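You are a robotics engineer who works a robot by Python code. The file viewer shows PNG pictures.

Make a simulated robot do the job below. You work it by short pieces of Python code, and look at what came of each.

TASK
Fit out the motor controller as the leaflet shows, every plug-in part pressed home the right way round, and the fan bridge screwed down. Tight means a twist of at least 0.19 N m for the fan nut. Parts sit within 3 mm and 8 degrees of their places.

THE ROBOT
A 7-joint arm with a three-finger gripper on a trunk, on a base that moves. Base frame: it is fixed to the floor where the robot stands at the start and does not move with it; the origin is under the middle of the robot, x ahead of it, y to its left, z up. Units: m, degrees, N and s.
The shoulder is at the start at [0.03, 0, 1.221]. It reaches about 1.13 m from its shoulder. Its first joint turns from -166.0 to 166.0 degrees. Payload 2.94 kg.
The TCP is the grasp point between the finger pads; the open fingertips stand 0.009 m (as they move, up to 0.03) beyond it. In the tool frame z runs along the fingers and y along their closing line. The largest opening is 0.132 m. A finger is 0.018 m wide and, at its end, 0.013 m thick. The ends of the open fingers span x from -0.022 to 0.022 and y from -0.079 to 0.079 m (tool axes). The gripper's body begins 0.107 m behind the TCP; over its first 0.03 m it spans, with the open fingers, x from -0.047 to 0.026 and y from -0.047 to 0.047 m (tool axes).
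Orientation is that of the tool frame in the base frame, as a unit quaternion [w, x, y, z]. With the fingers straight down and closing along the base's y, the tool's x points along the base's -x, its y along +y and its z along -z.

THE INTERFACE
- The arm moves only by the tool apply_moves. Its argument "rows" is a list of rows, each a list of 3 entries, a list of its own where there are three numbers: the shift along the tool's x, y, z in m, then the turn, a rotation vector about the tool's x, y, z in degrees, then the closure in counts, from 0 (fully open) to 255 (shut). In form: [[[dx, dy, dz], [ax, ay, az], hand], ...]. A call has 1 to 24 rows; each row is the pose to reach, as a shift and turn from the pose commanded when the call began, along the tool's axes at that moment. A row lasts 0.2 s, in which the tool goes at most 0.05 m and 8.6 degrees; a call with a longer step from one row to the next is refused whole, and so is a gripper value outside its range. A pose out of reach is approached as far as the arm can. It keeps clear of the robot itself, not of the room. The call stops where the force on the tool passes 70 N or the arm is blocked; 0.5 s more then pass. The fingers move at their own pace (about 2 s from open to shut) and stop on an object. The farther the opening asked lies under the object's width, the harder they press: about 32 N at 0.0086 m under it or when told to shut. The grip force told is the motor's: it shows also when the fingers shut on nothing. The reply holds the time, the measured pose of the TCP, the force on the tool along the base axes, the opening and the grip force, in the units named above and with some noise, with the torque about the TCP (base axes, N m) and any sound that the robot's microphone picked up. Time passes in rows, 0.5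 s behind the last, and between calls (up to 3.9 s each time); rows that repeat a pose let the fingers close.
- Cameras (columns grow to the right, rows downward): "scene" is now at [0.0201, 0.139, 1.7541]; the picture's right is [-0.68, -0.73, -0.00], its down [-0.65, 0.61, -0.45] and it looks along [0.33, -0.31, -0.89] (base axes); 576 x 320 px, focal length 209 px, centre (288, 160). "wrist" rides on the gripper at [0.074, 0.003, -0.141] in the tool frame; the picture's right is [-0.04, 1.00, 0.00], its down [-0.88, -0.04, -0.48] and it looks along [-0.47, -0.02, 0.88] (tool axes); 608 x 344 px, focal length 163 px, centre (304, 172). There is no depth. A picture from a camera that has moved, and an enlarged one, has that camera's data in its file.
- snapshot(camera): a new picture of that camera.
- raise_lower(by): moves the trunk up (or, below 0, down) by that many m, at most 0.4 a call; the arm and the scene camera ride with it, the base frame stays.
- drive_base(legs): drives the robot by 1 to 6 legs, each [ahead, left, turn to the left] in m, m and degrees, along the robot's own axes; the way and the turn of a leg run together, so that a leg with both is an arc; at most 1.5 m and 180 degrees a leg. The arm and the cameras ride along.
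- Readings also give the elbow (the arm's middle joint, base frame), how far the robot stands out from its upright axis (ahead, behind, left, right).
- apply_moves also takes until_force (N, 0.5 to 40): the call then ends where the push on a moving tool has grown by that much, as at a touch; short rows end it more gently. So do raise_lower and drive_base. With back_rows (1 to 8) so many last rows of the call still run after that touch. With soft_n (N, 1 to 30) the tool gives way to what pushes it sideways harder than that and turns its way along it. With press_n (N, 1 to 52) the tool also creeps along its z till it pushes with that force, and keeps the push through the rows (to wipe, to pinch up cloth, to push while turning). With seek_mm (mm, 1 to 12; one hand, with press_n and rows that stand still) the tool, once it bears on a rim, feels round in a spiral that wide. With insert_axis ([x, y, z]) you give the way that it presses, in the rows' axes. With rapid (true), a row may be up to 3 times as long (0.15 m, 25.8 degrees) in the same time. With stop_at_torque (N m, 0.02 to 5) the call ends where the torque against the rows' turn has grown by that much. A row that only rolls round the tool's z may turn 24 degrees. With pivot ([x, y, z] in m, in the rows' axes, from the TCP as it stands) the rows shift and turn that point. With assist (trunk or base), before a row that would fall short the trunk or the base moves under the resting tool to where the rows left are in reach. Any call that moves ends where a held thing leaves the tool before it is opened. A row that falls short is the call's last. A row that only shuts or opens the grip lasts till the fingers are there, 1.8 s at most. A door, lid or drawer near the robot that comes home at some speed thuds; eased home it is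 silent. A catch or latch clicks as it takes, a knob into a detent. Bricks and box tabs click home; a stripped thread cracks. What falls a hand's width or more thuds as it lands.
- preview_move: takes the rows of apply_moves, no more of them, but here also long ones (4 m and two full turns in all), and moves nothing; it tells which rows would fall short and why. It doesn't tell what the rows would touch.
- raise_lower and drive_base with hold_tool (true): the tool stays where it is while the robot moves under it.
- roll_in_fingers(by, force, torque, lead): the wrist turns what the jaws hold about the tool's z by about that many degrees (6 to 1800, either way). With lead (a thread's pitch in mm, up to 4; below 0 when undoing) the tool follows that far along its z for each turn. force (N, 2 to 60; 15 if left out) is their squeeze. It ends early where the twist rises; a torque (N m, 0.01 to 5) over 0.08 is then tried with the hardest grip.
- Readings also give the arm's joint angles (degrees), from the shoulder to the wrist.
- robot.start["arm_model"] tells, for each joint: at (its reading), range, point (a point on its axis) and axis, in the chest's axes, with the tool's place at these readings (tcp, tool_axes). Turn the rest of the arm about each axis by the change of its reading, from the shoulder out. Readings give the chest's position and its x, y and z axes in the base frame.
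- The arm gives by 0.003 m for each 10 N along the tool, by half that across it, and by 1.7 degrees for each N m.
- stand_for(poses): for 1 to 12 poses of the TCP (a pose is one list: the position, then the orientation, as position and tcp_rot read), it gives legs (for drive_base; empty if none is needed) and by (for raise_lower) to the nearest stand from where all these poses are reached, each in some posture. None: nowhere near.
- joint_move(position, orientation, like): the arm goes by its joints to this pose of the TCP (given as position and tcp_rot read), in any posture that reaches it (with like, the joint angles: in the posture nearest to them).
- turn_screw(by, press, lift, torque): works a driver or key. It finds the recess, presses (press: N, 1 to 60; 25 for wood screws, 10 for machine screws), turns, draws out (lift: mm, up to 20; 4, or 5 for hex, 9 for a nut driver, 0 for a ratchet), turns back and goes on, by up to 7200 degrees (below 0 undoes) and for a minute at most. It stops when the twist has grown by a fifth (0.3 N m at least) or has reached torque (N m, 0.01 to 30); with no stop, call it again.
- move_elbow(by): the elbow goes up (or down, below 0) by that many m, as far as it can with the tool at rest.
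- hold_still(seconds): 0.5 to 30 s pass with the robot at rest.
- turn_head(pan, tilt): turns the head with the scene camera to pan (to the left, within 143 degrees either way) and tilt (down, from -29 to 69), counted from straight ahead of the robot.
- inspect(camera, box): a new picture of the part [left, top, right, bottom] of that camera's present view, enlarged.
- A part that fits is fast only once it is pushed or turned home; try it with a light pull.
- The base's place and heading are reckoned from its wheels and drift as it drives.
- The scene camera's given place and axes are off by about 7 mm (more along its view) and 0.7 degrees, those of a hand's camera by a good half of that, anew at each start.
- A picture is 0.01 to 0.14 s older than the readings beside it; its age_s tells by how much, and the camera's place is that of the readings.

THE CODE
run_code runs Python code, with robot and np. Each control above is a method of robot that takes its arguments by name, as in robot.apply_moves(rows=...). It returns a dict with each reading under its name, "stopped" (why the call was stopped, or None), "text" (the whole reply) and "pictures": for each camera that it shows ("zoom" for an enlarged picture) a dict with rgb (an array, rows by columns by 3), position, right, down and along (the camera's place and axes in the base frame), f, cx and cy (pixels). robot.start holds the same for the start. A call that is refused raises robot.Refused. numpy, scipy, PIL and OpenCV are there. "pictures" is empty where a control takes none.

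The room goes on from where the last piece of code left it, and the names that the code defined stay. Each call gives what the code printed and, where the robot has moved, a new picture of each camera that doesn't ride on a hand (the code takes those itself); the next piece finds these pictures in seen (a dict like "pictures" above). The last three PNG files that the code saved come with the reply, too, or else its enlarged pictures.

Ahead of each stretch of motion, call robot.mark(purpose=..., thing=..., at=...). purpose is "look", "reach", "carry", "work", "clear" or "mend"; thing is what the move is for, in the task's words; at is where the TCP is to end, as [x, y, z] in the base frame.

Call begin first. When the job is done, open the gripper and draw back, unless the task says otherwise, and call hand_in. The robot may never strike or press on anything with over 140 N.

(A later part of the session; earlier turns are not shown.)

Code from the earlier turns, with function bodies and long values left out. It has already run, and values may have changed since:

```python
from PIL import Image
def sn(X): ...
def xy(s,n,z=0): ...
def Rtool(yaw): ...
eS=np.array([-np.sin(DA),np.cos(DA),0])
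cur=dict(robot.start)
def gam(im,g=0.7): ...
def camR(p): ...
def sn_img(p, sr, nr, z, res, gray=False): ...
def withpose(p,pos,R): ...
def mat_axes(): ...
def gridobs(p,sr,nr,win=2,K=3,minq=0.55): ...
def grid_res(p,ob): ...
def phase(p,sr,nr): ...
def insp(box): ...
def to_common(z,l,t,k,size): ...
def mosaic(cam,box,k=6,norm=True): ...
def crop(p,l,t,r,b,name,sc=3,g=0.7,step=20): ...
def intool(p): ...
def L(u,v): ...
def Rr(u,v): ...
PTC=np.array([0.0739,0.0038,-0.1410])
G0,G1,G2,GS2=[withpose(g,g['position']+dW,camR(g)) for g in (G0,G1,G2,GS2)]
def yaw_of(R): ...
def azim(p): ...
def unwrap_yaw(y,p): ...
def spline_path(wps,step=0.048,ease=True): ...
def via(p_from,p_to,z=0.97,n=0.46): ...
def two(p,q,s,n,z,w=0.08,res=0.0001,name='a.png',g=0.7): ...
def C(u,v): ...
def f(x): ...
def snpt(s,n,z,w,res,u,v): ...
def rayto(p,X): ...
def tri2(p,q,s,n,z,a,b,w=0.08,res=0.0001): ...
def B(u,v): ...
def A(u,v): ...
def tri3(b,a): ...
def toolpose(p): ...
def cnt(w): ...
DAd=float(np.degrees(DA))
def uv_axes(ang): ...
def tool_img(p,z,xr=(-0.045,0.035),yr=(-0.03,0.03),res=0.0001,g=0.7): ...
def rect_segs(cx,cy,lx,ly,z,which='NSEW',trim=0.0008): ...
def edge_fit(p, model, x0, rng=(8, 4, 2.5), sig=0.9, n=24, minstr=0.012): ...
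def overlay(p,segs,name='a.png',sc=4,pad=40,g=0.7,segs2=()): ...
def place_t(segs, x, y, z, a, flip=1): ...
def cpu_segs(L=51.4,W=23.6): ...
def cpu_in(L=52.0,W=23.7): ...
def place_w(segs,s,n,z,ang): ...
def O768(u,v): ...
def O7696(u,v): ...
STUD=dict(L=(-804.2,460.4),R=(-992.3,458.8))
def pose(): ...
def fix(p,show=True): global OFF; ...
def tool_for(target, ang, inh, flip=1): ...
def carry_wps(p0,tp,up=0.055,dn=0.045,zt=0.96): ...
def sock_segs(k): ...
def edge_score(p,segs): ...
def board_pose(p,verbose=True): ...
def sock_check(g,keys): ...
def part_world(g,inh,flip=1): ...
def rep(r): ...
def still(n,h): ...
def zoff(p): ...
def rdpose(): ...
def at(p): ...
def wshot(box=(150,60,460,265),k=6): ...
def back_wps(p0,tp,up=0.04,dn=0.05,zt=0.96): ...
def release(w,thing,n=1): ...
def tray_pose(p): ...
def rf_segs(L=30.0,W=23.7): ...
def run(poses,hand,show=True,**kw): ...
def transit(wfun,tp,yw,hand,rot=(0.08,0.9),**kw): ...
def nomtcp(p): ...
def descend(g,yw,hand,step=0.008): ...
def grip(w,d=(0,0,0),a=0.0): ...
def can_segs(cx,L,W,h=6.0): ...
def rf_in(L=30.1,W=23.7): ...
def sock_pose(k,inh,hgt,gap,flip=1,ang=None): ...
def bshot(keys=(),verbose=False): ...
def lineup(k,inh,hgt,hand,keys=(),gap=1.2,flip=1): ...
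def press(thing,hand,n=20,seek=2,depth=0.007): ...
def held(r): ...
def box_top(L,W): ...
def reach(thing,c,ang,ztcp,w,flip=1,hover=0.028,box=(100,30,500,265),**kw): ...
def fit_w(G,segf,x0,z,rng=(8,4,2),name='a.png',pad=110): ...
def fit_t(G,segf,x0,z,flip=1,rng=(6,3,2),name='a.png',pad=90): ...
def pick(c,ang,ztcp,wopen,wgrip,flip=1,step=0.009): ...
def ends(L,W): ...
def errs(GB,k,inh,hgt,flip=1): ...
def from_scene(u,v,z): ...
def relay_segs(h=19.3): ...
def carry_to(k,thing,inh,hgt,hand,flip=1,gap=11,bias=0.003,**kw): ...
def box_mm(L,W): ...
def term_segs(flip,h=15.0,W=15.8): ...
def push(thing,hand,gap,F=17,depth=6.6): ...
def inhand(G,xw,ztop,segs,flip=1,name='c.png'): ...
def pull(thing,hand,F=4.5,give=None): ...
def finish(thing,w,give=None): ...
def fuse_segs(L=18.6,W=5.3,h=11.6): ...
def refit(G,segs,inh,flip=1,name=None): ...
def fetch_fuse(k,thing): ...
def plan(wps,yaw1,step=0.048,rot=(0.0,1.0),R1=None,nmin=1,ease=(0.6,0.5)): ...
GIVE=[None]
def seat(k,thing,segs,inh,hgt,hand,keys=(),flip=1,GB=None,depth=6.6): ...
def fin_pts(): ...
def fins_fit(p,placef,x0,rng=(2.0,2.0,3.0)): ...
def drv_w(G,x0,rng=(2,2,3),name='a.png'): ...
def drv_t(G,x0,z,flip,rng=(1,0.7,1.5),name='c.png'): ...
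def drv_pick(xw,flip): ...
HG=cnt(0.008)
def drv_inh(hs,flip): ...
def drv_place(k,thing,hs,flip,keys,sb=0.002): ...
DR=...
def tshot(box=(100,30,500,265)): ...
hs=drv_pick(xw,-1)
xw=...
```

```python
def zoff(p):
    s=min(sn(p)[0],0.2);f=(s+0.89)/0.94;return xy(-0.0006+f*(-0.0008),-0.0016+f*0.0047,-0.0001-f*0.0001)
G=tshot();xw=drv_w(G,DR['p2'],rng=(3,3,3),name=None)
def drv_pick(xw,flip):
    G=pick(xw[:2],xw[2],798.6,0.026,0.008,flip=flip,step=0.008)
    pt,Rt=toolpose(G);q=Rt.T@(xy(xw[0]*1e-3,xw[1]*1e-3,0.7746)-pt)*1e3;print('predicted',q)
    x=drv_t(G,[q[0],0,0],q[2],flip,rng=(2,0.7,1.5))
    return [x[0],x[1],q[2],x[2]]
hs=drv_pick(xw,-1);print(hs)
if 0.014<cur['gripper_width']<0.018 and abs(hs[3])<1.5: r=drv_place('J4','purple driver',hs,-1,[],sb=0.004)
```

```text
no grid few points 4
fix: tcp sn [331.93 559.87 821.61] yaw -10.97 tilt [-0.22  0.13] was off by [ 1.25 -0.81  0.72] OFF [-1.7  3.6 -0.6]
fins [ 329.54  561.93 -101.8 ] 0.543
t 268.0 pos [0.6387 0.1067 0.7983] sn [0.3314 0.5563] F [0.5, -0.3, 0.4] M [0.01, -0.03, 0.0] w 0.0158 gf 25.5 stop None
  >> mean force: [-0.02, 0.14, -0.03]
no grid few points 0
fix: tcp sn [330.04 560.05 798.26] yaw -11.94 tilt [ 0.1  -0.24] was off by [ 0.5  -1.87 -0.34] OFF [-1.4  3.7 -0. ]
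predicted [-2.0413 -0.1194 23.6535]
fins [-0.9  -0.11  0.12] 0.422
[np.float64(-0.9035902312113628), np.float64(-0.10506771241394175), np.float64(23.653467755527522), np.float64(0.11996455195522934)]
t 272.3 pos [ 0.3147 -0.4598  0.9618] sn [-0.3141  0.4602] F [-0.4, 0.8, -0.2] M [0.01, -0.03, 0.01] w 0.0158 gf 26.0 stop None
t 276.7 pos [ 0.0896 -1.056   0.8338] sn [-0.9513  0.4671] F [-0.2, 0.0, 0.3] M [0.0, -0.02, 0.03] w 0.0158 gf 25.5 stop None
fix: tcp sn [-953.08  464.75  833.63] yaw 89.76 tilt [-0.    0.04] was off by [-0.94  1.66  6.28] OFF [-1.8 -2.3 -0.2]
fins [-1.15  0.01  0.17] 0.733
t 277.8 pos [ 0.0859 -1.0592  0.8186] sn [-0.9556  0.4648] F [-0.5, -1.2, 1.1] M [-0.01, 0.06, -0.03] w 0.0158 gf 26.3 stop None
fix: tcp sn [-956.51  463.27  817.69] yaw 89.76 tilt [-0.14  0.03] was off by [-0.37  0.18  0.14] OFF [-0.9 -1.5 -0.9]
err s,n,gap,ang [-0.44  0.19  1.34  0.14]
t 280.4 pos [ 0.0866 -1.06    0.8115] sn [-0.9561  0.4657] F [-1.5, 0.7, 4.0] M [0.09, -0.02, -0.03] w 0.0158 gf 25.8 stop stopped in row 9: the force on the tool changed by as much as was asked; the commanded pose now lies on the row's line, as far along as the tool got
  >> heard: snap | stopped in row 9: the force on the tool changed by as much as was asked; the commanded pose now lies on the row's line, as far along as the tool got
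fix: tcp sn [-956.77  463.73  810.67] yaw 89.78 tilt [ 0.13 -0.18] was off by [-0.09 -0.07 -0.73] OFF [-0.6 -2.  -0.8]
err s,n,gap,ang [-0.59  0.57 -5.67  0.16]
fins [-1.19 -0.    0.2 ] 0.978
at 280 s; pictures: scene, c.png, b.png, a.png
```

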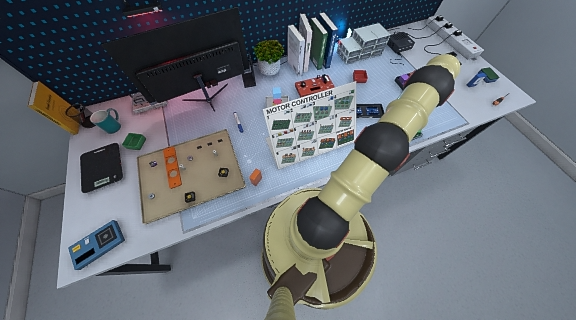

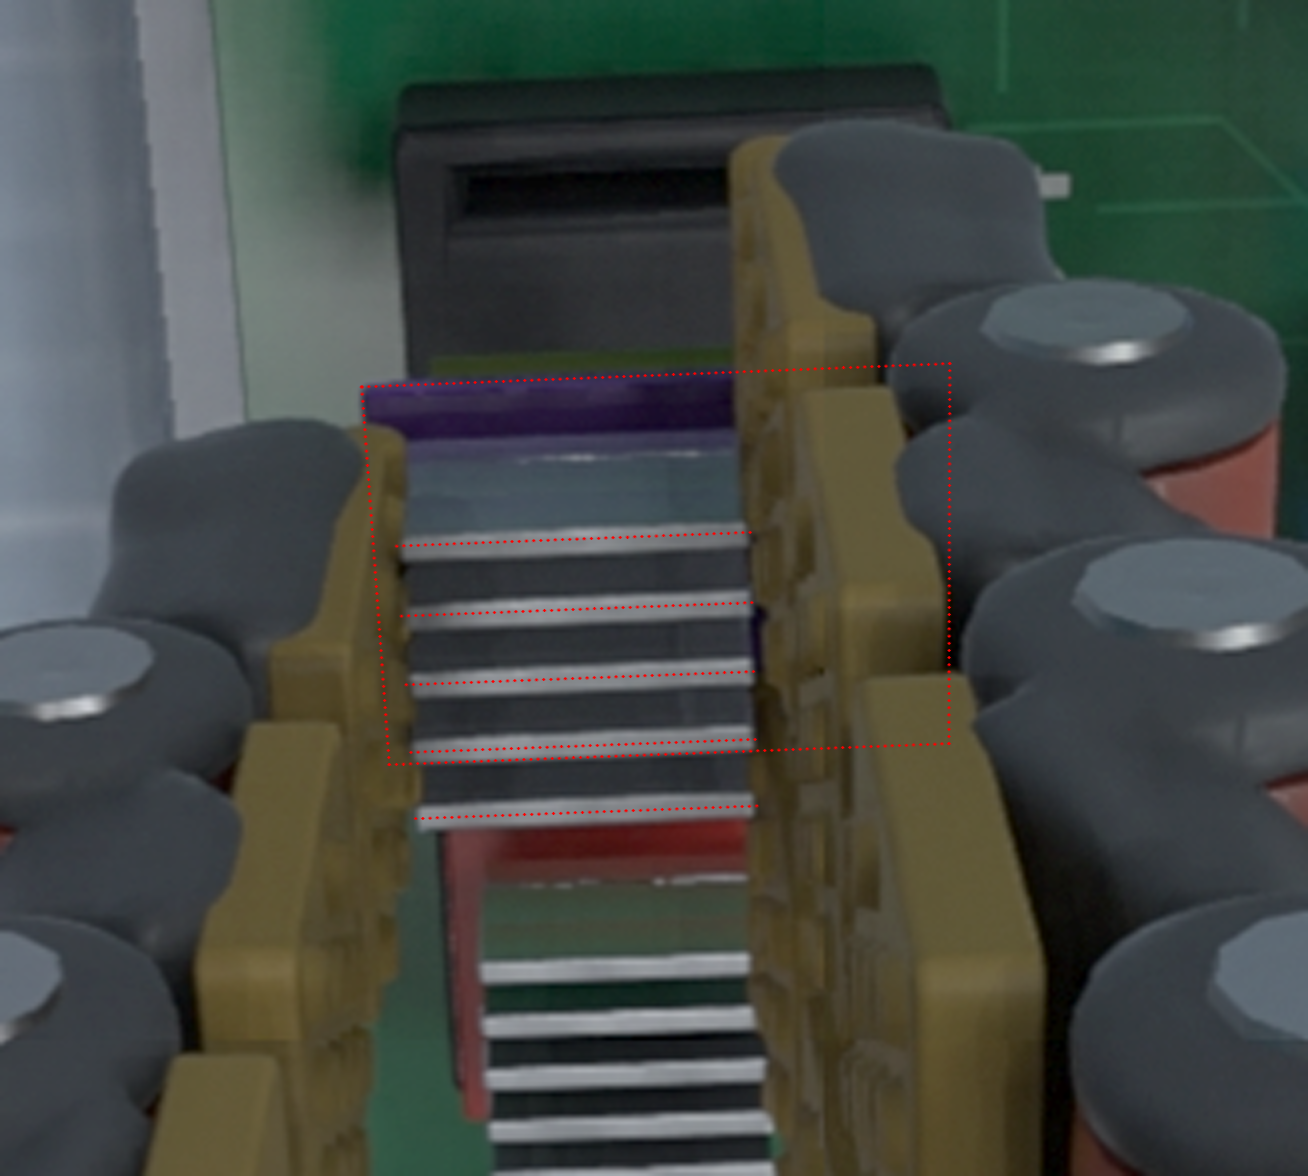

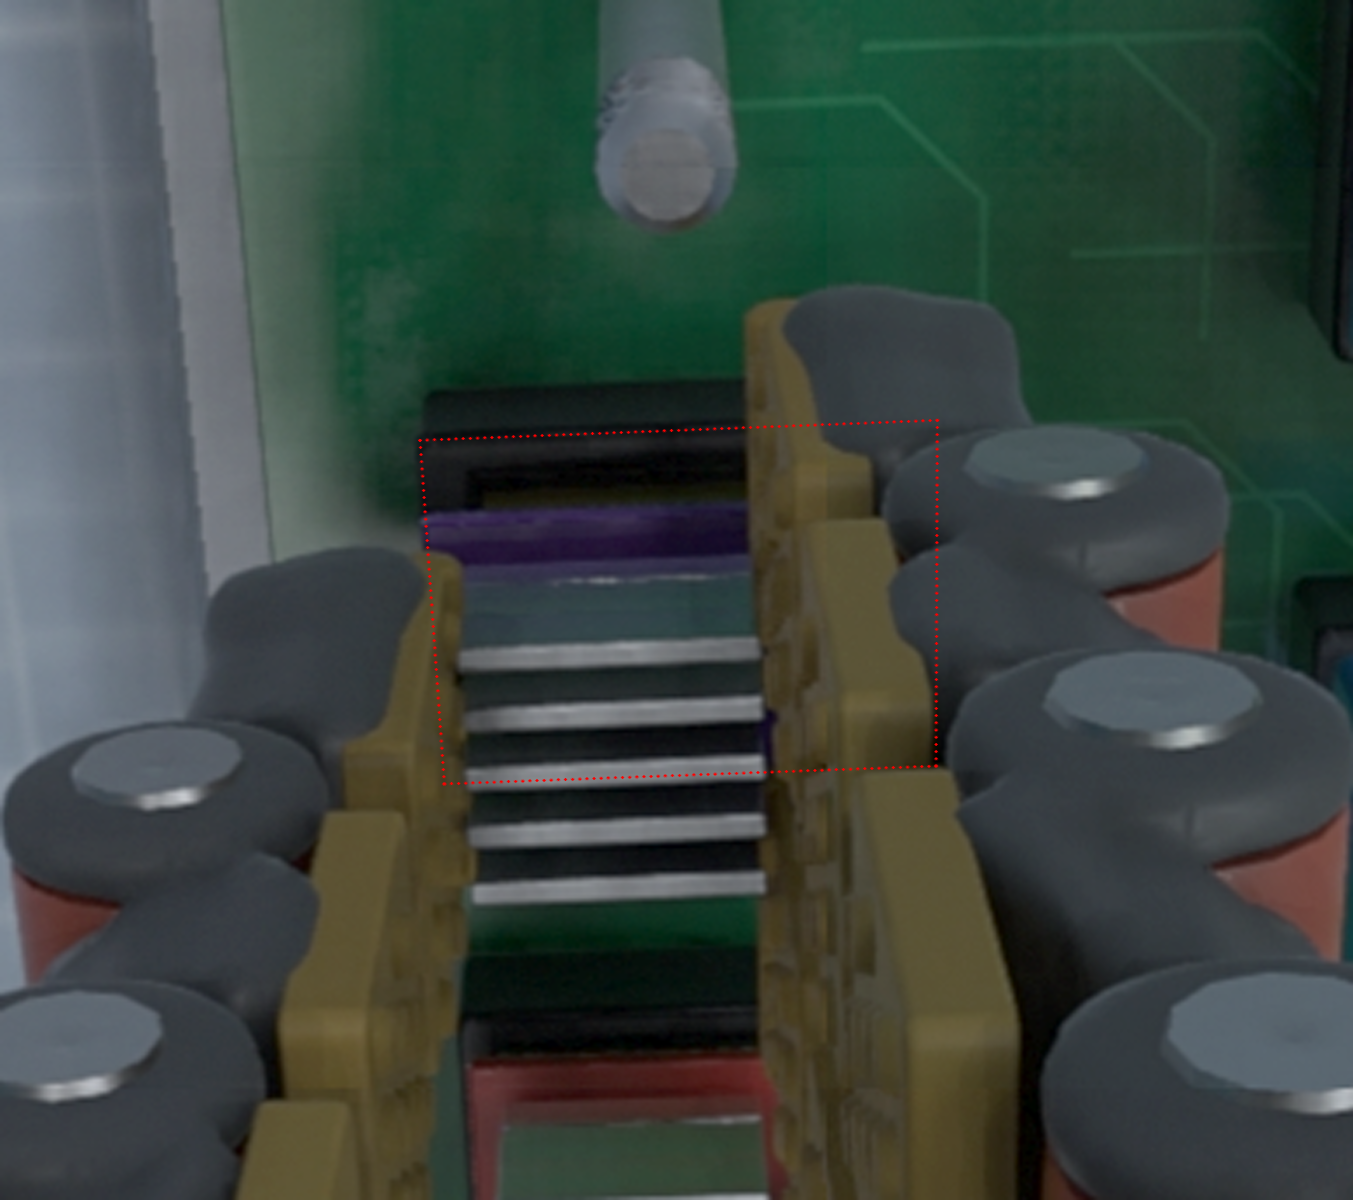

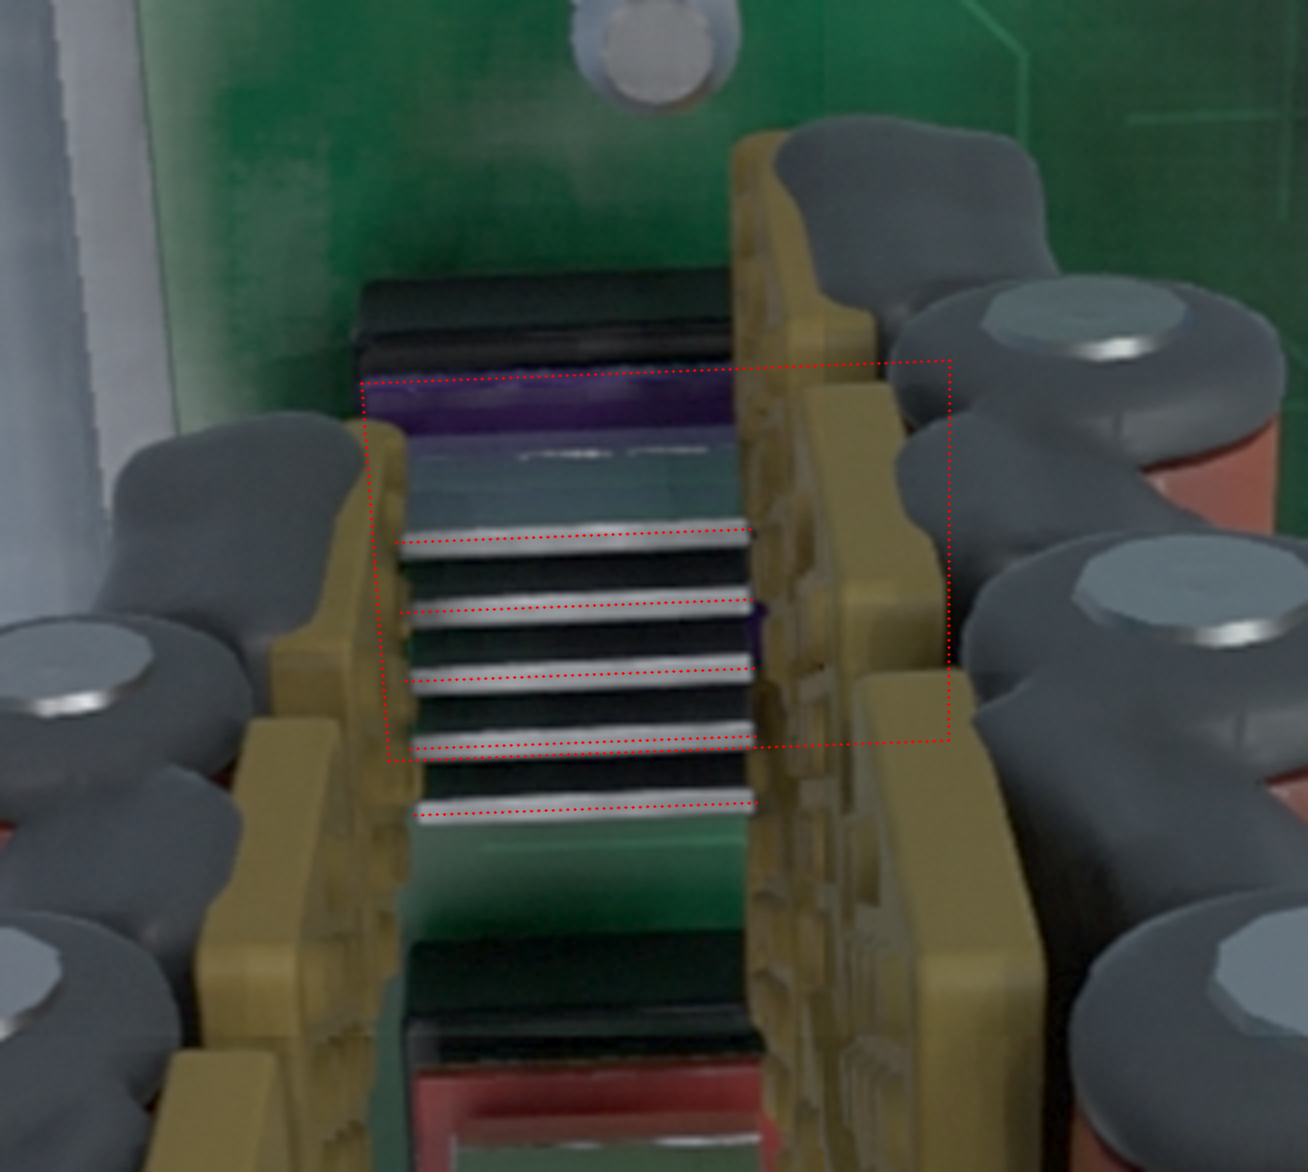

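```python
GJ4=bshot()
if finish('purple driver',0.024,give=GIVE[0]):
    G=reach('purple driver',DR['p1'][:2],DR['p1'][2],798.6,0.026,flip=1,hover=0.024,up=0.055)
    xw=drv_w(G,DR['p1'],rng=(3,3,3));GP1=G
```

```text
fix: tcp sn [-956.76  463.73  810.67] yaw 89.78 tilt [ 0.13 -0.18] was off by [ 0.    0.   -0.01] OFF [-0.6 -2.  -0.8]
t 281.1 pos [ 0.0866 -1.0597  0.8115] sn [-0.9559  0.4656] F [0.1, -4.6, -5.4] M [-0.17, -0.03, -0.01] w 0.0158 gf 25.6 stop None
t 282.9 pos [ 0.0858 -1.0593  0.8121] sn [-0.9558  0.4647] F [0.0, -0.6, -0.1] M [-0.03, -0.02, 0.0] w 0.0242 gf 0.0 stop None
  >> mean force: [-0.11, -0.13, -0.12]
t 287.1 pos [ 0.3172 -0.4549  0.9592] sn [-0.3086  0.4608] F [0.0, -0.3, -0.1] M [0.01, -0.05, 0.04] w 0.0265 gf 0.1 stop None
t 291.5 pos [0.7301 0.0273 0.8231] sn [0.2906 0.6703] F [-0.1, 0.3, 0.2] M [-0.02, 0.02, 0.01] w 0.0265 gf 0.1 stop None
no grid few points 89
fix: tcp sn [289.38 674.78 822.24] yaw 20.38 tilt [-0.11  0.04] was off by [ 0.83 -3.45 -2.36] OFF [-1.3  4.5 -0.9]
fins [291.02 677.73 110.66] 0.445
at 292 s; pictures: scene, a.png
```

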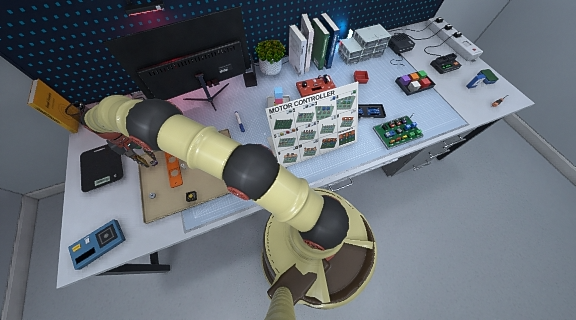

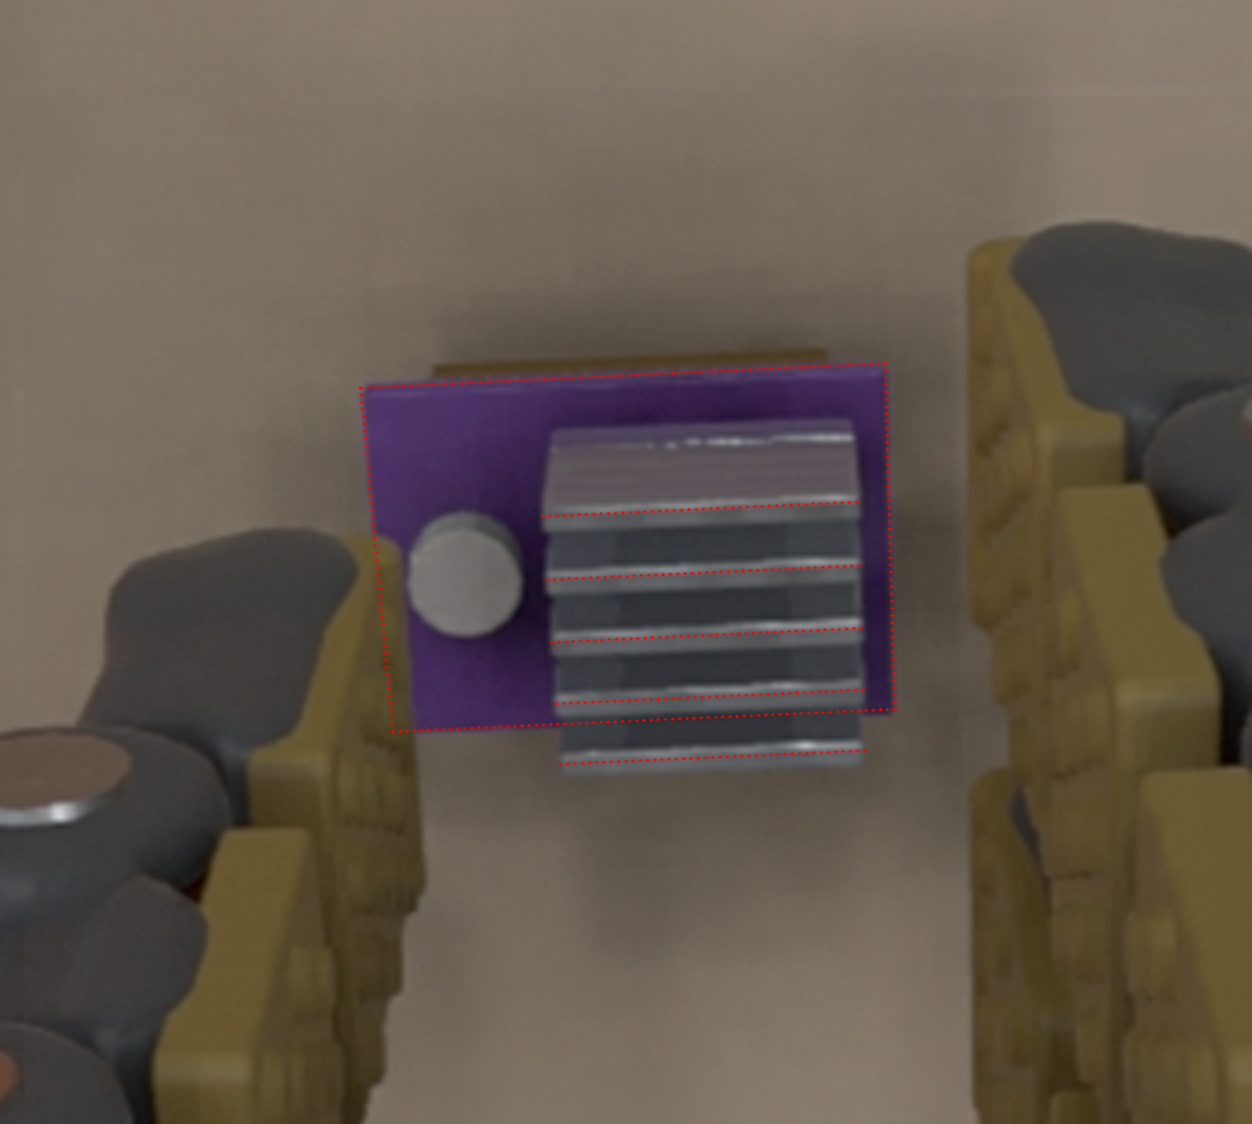

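```python
def drv_place(k,thing,hs,flip,keys,sb=0.002):
    inh=drv_inh(hs,flip)
    tp,yw=sock_pose(k,inh,22.3,11,flip)
    robot.mark(purpose='carry',thing=thing,at=at(sock_pose(k,inh,22.3,1,flip)[0]))
    r=transit(carry_wps,tp+eS*sb,yw,HG,dn=0.055);GB=bshot()
    x=drv_t(GB,[hs[0],hs[1],hs[3]],hs[2],flip)
    if np.hypot(x[0]-hs[0],x[1]-hs[1])>0.7: print('moved');return None
    inh=drv_inh([x[0],x[1],hs[2],x[2]],flip)
    GB,err=lineup(k,inh,22.3,HG,keys,flip=flip)
    overlay(GB,sock_segs(k),'b.png',pad=120)
    if np.hypot(err[0],err[1])>1.2: return None
    r=push(thing,HG,err[2],F=15,depth=6.4);zc=pose()[0][2];GB=bshot();GIVE[0]=None if r['stopped'] else pose()[0][2]-zc
    errs(GB,k,inh,22.3,flip);drv_t(GB,[hs[0],hs[1],hs[3]],hs[2],flip,name='a.png');return r
hs=drv_pick(xw,1);print(hs)
if 0.014<cur['gripper_width']<0.018 and abs(hs[3])<1.5: r=drv_place('J1','purple driver',hs,1,[],sb=-0.001)
```

```text
t 293.9 pos [0.7357 0.0281 0.7979] sn [0.2934 0.6752] F [-0.5, 0.0, 0.0] M [0.01, 0.0, -0.01] w 0.016 gf 26.3 stop None
  >> mean force: [-0.15, 0.18, -0.06]
no grid few points 69
fix: tcp sn [291.66 679.33 797.68] yaw 20.27 tilt [-0.36  0.01] was off by [ 0.65  1.6  -0.92] OFF [-1.8  4.1 -0.2]
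predicted [ 1.6795  0.0862 23.0822]
fins [ 0.47 -0.12 -0.62] 0.407
[np.float64(0.4665073894874499), np.float64(-0.11899783741587557), np.float64(23.082154898342367), np.float64(-0.6171996165219039)]
t 297.5 pos [ 0.3336 -0.4155  0.963 ] sn [-0.2659  0.4617] F [-0.1, 0.0, -1.2] M [-0.04, 0.04, 0.02] w 0.016 gf 26.5 stop None
t 301.6 pos [ 0.1288 -0.9556  0.8312] sn [-0.8435  0.4671] F [0.3, 0.2, -0.4] M [-0.01, -0.02, 0.01] w 0.016 gf 26.1 stop None
fix: tcp sn [-843.81  465.57  831.4 ] yaw -90.69 tilt [-0.2   0.03] was off by [-1.11  1.27  4.62] OFF [-0.3 -1.5  0.2]
fins [ 0.27 -0.1   0.08] 0.938
t 302.7 pos [ 0.1274 -0.9524  0.8163] sn [-0.8411  0.4647] F [-0.1, 0.8, 0.7] M [0.0, -0.02, 0.03] w 0.016 gf 26.0 stop None
fix: tcp sn [-841.47  464.67  817.09] yaw -90.68 tilt [-0.13 -0.  ] was off by [0.04 0.38 0.11] OFF [-0.4  0.   0.8]
err s,n,gap,ang [ 0.01  0.38  1.3  -0.26]
t 304.8 pos [ 0.1287 -0.9525  0.81  ] sn [-0.8407  0.4659] F [0.0, 1.2, 1.8] M [0.08, -0.07, 0.04] w 0.016 gf 26.2 stop stopped in row 8: the force on the tool changed by as much as was asked; the commanded pose now lies on the row's line, as far along as the tool got
  >> heard: snap | stopped in row 8: the force on the tool changed by as much as was asked; the commanded pose now lies on the row's line, as far along as the tool got
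fix: tcp sn [-841.61  464.82  809.93] yaw -90.69 tilt [ 0.02 -0.01] was off by [-0.28  0.27  0.03] OFF [-0.9 -1.1 -0.1]
err s,n,gap,ang [-0.07  0.53 -5.86 -0.28]
fins [ 0.26 -0.08  0.1 ] 1.145
at 305 s; pictures: scene, c.png, b.png, a.png
```

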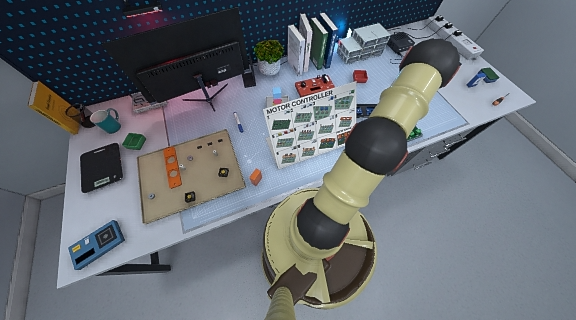

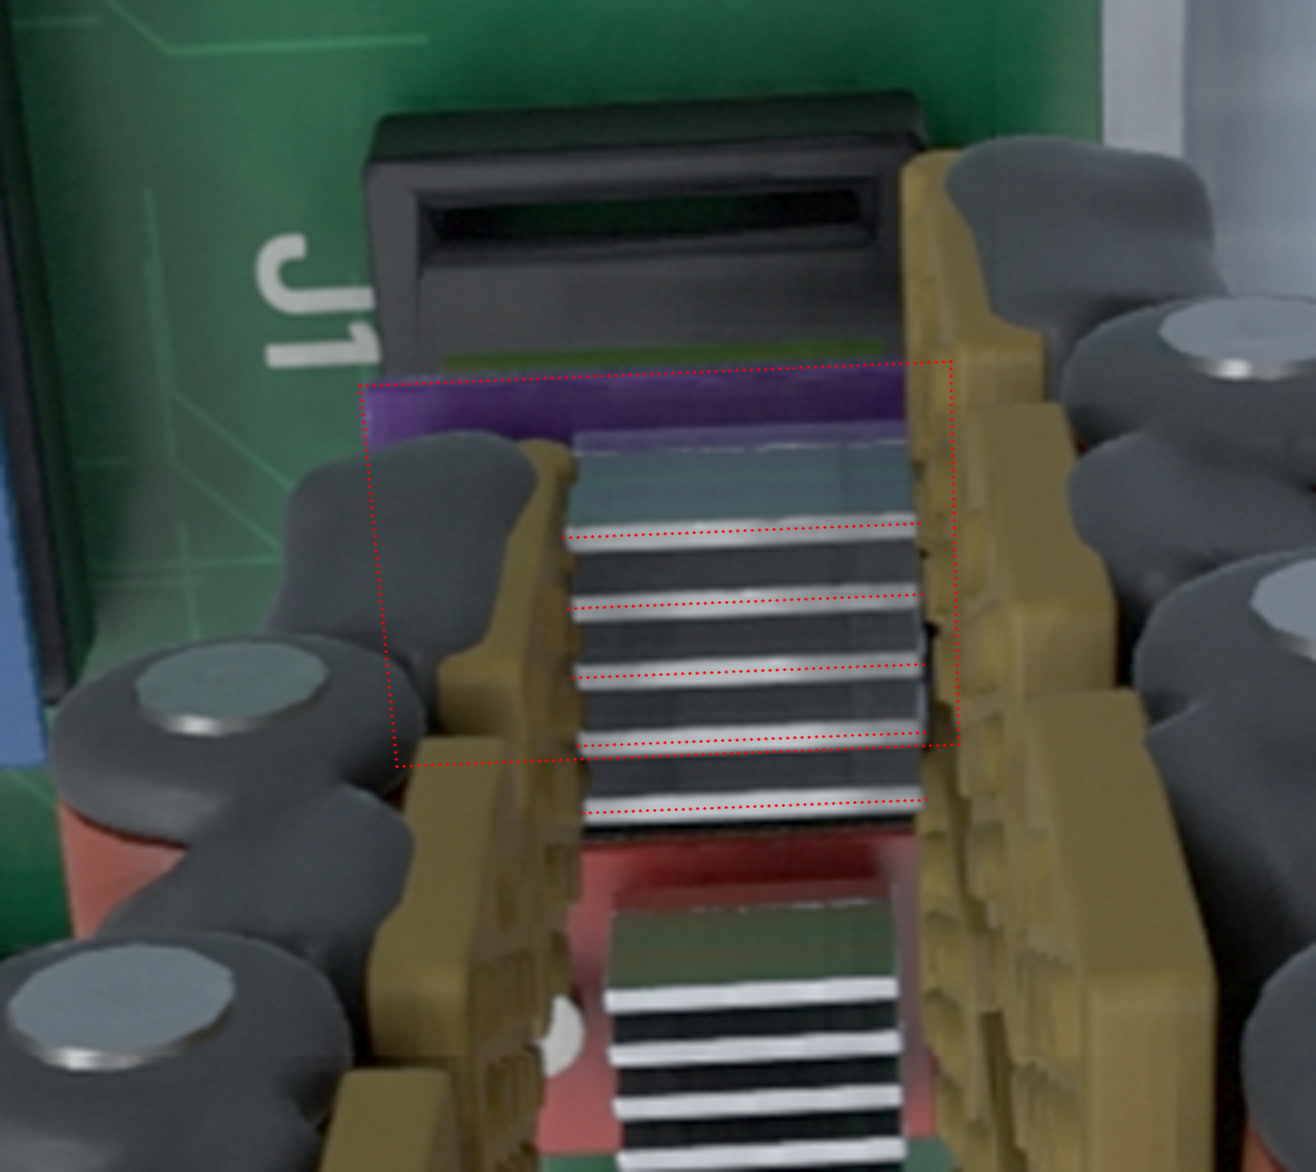

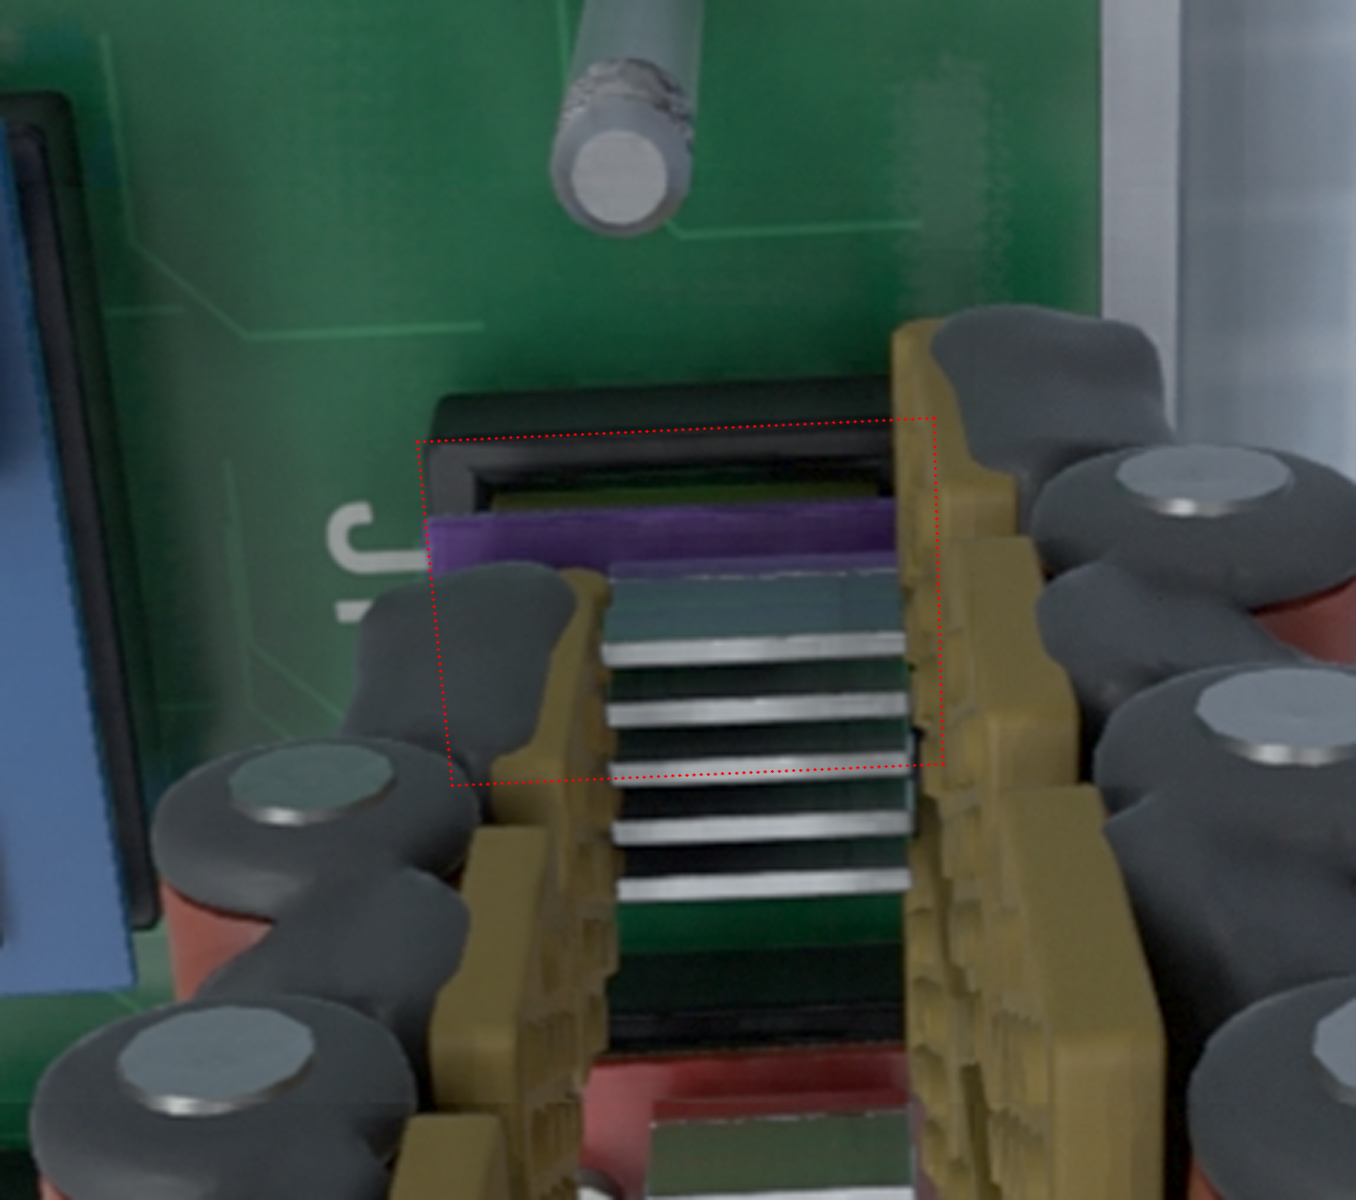

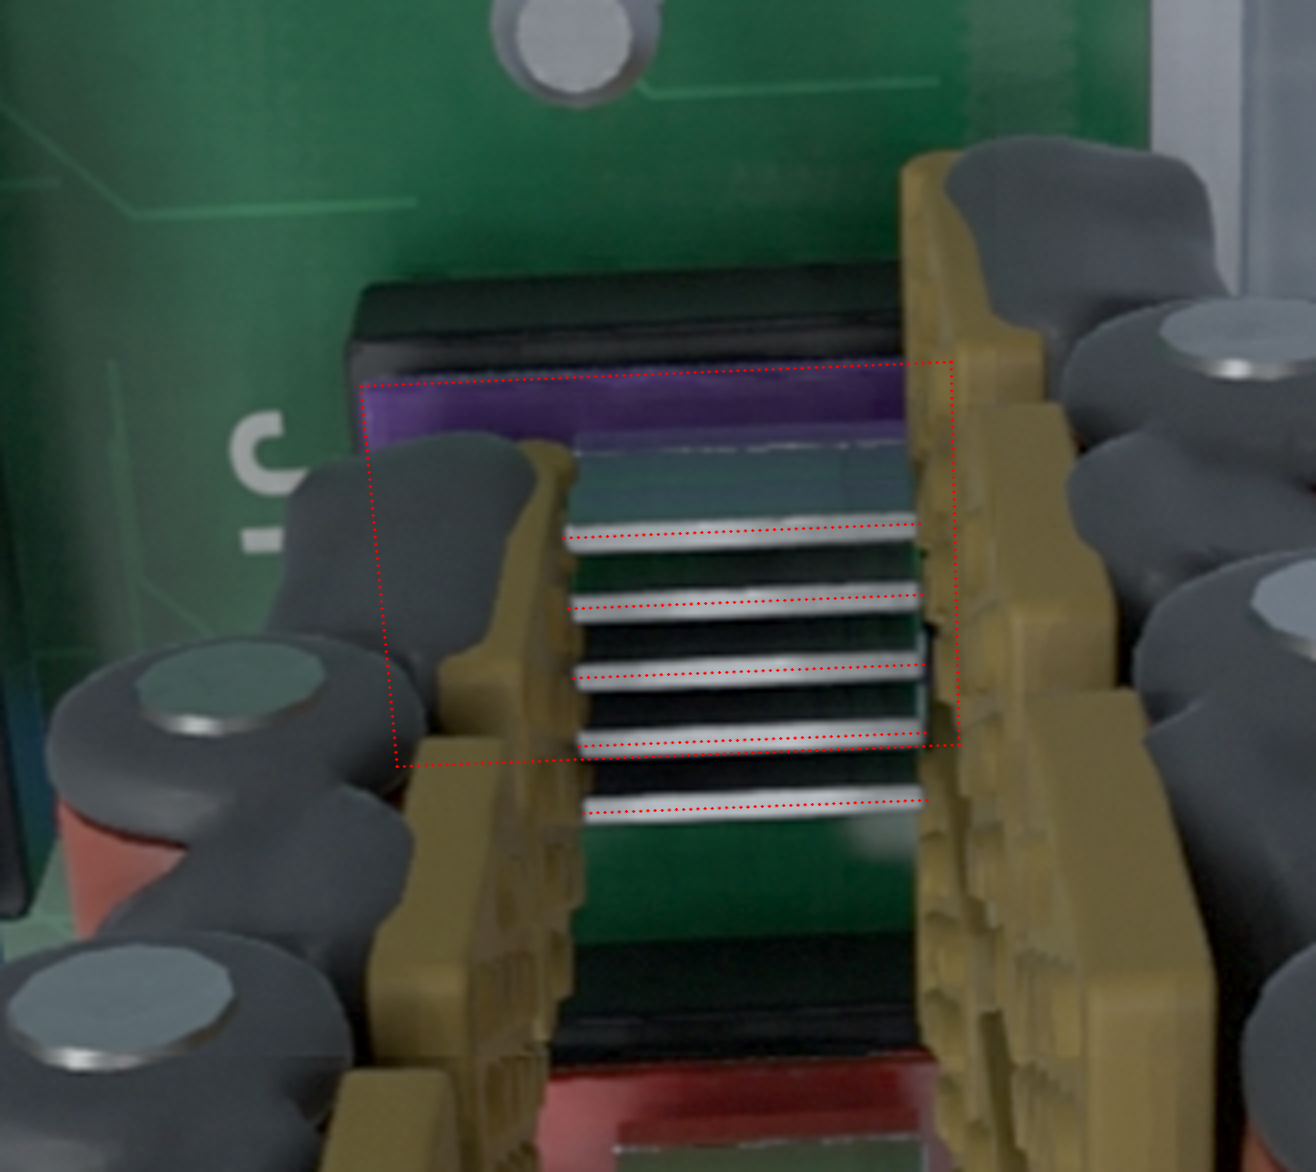

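```python
GJ1=bshot()
ims=[]
for k in 'LR':
    ims.append(np.hstack([gam(sn_img(g,(STUD[k][0]*1e-3-0.01,STUD[k][0]*1e-3+0.01),(STUD[k][1]*1e-3-0.01,STUD[k][1]*1e-3+0.01),0.8140,0.00005)) for g in (GJ1,GJ4,G1,G2)]))
im=np.vstack(ims);im[200::400,:]=(255,0,0);im[:,200::400]=(255,0,0);Image.fromarray(im).save('a.png')
print([sn(g['position'])*1e3 for g in (GJ1,GJ4,G1,G2)])
```

```text
fix: tcp sn [-841.61  464.82  809.92] yaw -90.69 tilt [ 0.02 -0.01] was off by [-0. -0. -0.] OFF [-0.9 -1.1 -0.1]
[array([-767.8268,  469.5384,  950.953 ]), array([-1030.9609,   460.101 ,   951.5137]), array([-738.7242,  238.1941, 1143.7524]), array([-737.9033,  238.0073, 1044.7686])]
at 305 s; pictures: a.png
```

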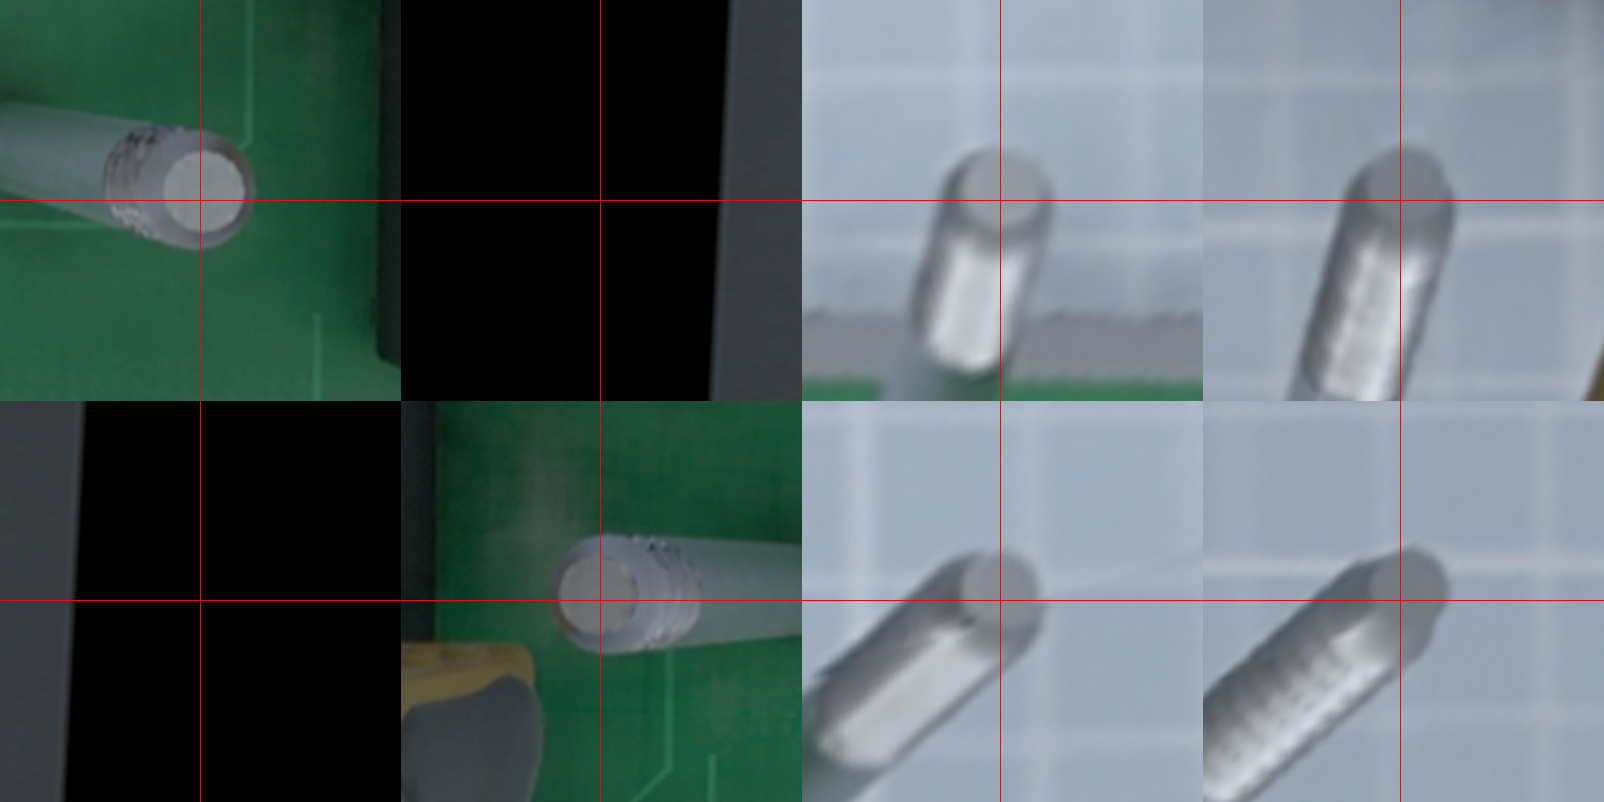

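```python
STUD=dict(L=(-804.4,460.9),R=(-992.2,459.1));ZST=814.1
def circ(r,z=0.0,a0=0,a1=360,n=None,cx=0,cy=0):
    n=n or max(3,int((a1-a0)/20));a=np.radians(np.linspace(a0,a1,n+1));k=1/np.cos((a[1]-a[0])/2*0.58)
    P=np.stack([cx*1e-3+r*k*1e-3*np.cos(a),cy*1e-3+r*k*1e-3*np.sin(a),np.full(n+1,z*1e-3)],1);return [P[i:i+2] for i in range(n)]
def fit_circ_w(G,c,z,segf,x0=(),rng=(8,4,2),name='a.png'):
    x,m,n=edge_fit(G,lambda x:place_w(segf(*x[2:]),x[0],x[1],z,0),[c[0],c[1],*x0],rng=rng);print('fit',np.round(x,2),round(m,2),n)
    if name: overlay(G,place_w(segf(*x[2:]),x[0],x[1],z,0),name,pad=100)
    return x
def fit_circ_t(G,c,z,segf,x0=(),rng=(6,3,2),name='c.png'):
    T=intool(G);x,m,n=edge_fit(T,lambda x:place_t(segf(*x[2:]),x[0],x[1],z,0),[c[0],c[1],*x0],rng=rng);print('in tool',np.round(x,2),round(m,2),n)
    if name: overlay(T,place_t(segf(*x[2:]),x[0],x[1],z,0),name,pad=100)
    return x
if finish('purple driver',0.024,give=GIVE[0]):
    G=reach('spacer',(4.2,624.8),0,804.0,0.026,hover=0.027,up=0.055)
    xw=fit_circ_w(G,(4.2,624.8),786.8,lambda r:circ(r),[7.0])
```

```text
t 305.5 pos [ 0.1287 -0.9524  0.8101] sn [-0.8406  0.4659] F [-1.4, -0.9, -4.2] M [0.0, -0.06, -0.01] w 0.016 gf 26.7 stop None
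t 306.9 pos [ 0.1284 -0.9522  0.8109] sn [-0.8405  0.4655] F [0.7, -0.7, -0.6] M [-0.01, 0.02, 0.0] w 0.0238 gf 0.0 stop None
  >> mean force: [0.32, 0.44, -0.75]
t 310.1 pos [ 0.2822 -0.5045  0.9591] sn [-0.3675  0.4462] F [0.7, 0.5, -1.0] M [0.02, -0.02, 0.0] w 0.0265 gf 0.2 stop None
t 313.5 pos [ 0.5783 -0.2208  0.8316] sn [0.0044 0.619 ] F [-0.5, -1.1, -0.4] M [-0.01, -0.03, -0.03] w 0.0265 gf 0.0 stop None
n 958 mad 0.078 dpos mm [-0.4185  1.0615  0.3083] drot(cam) deg [-0.1396  0.1632 -0.02  ] sd [0.0901 0.0528 0.0442]
fix: tcp sn [  2.67 621.96 831.62] yaw -89.79 tilt [-0.24  0.06] was off by [ 0.47 -1.84 -1.38] OFF [-1.7  3.   0. ]
fit [  3.83 624.65   6.81] 0.37 54
at 314 s; pictures: scene, a.png
```

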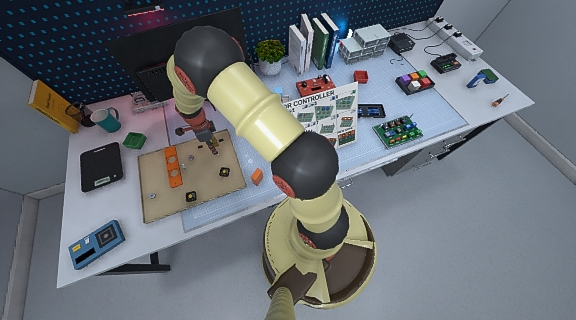

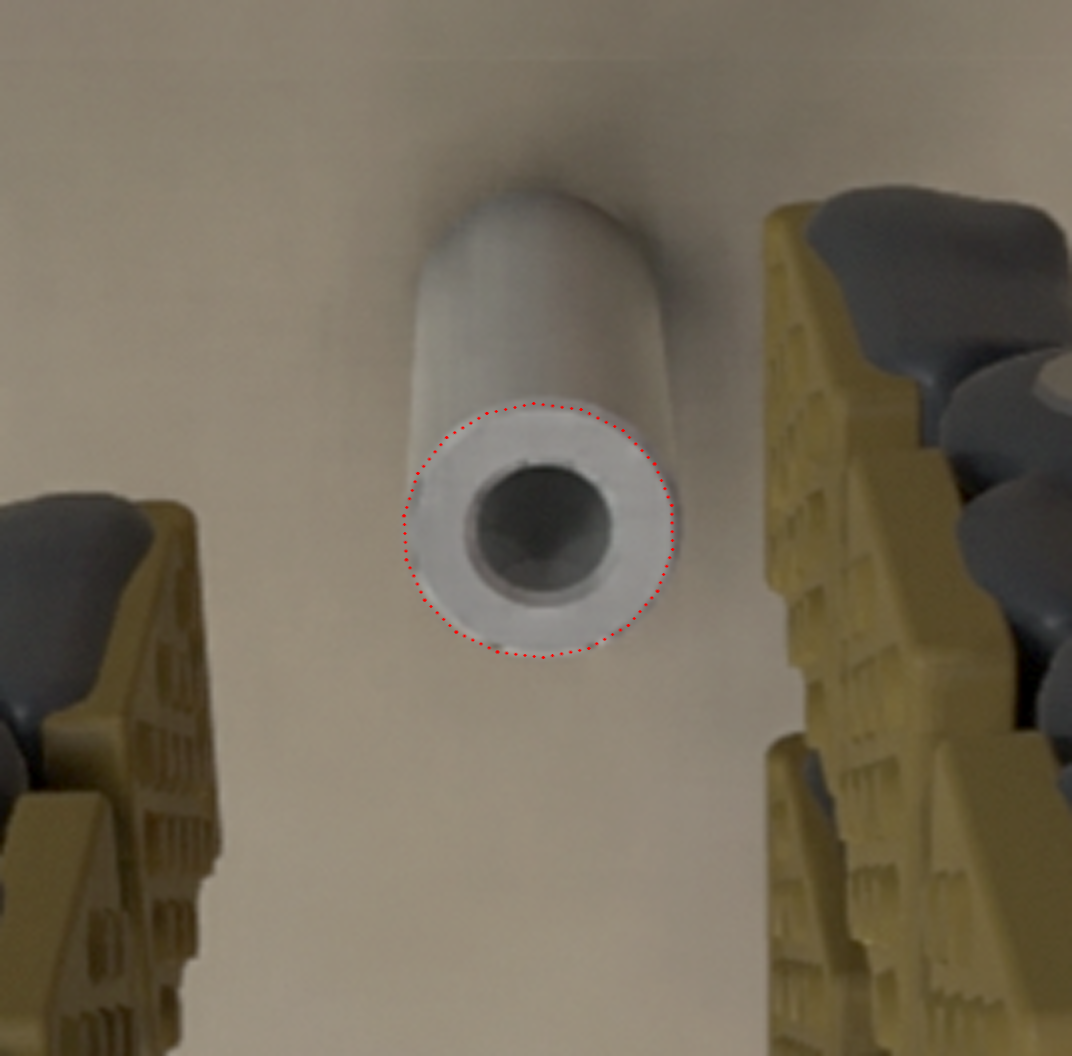

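```python
def rel(G,c,z): pt,Rt=toolpose(G);return Rt.T@(xy(c[0]*1e-3,c[1]*1e-3,z*1e-3)-pt)*1e3
def sp_pick(xw,yaw=-90.0):
    g=xy(xw[0]*1e-3,xw[1]*1e-3,0.804)-Rtool(DAd+yaw)@np.array([0,0.0006,0])
    descend(g,DAd+yaw,cnt(0.026),step=0.009)
    G=tshot();q=rel(G,xw,786.8);x=fit_circ_t(G,q,q[2],lambda:circ(6.85),name=None);print(q)
    cw=sn(toolpose(G)[0]+toolpose(G)[1]@np.array([x[0],x[1],q[2]])*1e-3)*1e3
    grip(0.006,(x[0],x[1]-0.6,0));G=tshot();q=rel(G,cw,786.8);print(q)
    x=fit_circ_t(G,(0,0.6),q[2],lambda r:circ(r,0,-60,60)+circ(r,0,120,240),[6.85]);return G,[x[0],x[1],q[2],0]
HG=cnt(0.006)
G,inh=sp_pick(xw)
overlay(intool(G),place_t(circ(6.85)+circ(3.6)+circ(6.9,-34,100,260),*inh),'a.png',pad=70);
```

```text
t 314.7 pos [ 0.5804 -0.2213  0.8043] sn [0.0046 0.6211] F [0.3, 0.1, 1.2] M [-0.01, 0.0, 0.0] w 0.0265 gf 0.1 stop None
n 816 mad 0.075 dpos mm [-0.4279  0.8683 -0.6747] drot(cam) deg [-0.1531  0.133  -0.036 ] sd [0.0938 0.0507 0.0489]
fix: tcp sn [  3.18 624.13 802.9 ] yaw -89.79 tilt [-0.25  0.03] was off by [-0.65  0.08 -1.1 ] OFF [-1.5  3.  -1.4]
in tool [0.88 0.52] 0.49 54
[ 0.7233  0.5132 16.093 ]
t 316.3 pos [ 0.5812 -0.2196  0.8038] sn [0.0065 0.6213] F [1.0, 0.5, -0.6] M [0.04, -0.01, 0.02] w 0.0128 gf 17.7 stop None
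  >> mean force: [-0.15, 0.12, 0.42]
n 810 mad 0.075 dpos mm [ 0.3795  0.0997 -0.606 ] drot(cam) deg [-0.1234  0.0804 -0.0534] sd [0.0944 0.0498 0.0481]
fix: tcp sn [  4.65 624.13 803.57] yaw -89.80 tilt [0.06 0.17] was off by [0.59 0.08 0.68] OFF [-1.9  2.9 -0.2]
[-0.6817  0.4765 16.7729]
in tool [-0.4   0.54  6.94] 0.29 34
at 316 s; pictures: scene, c.png, a.png
```

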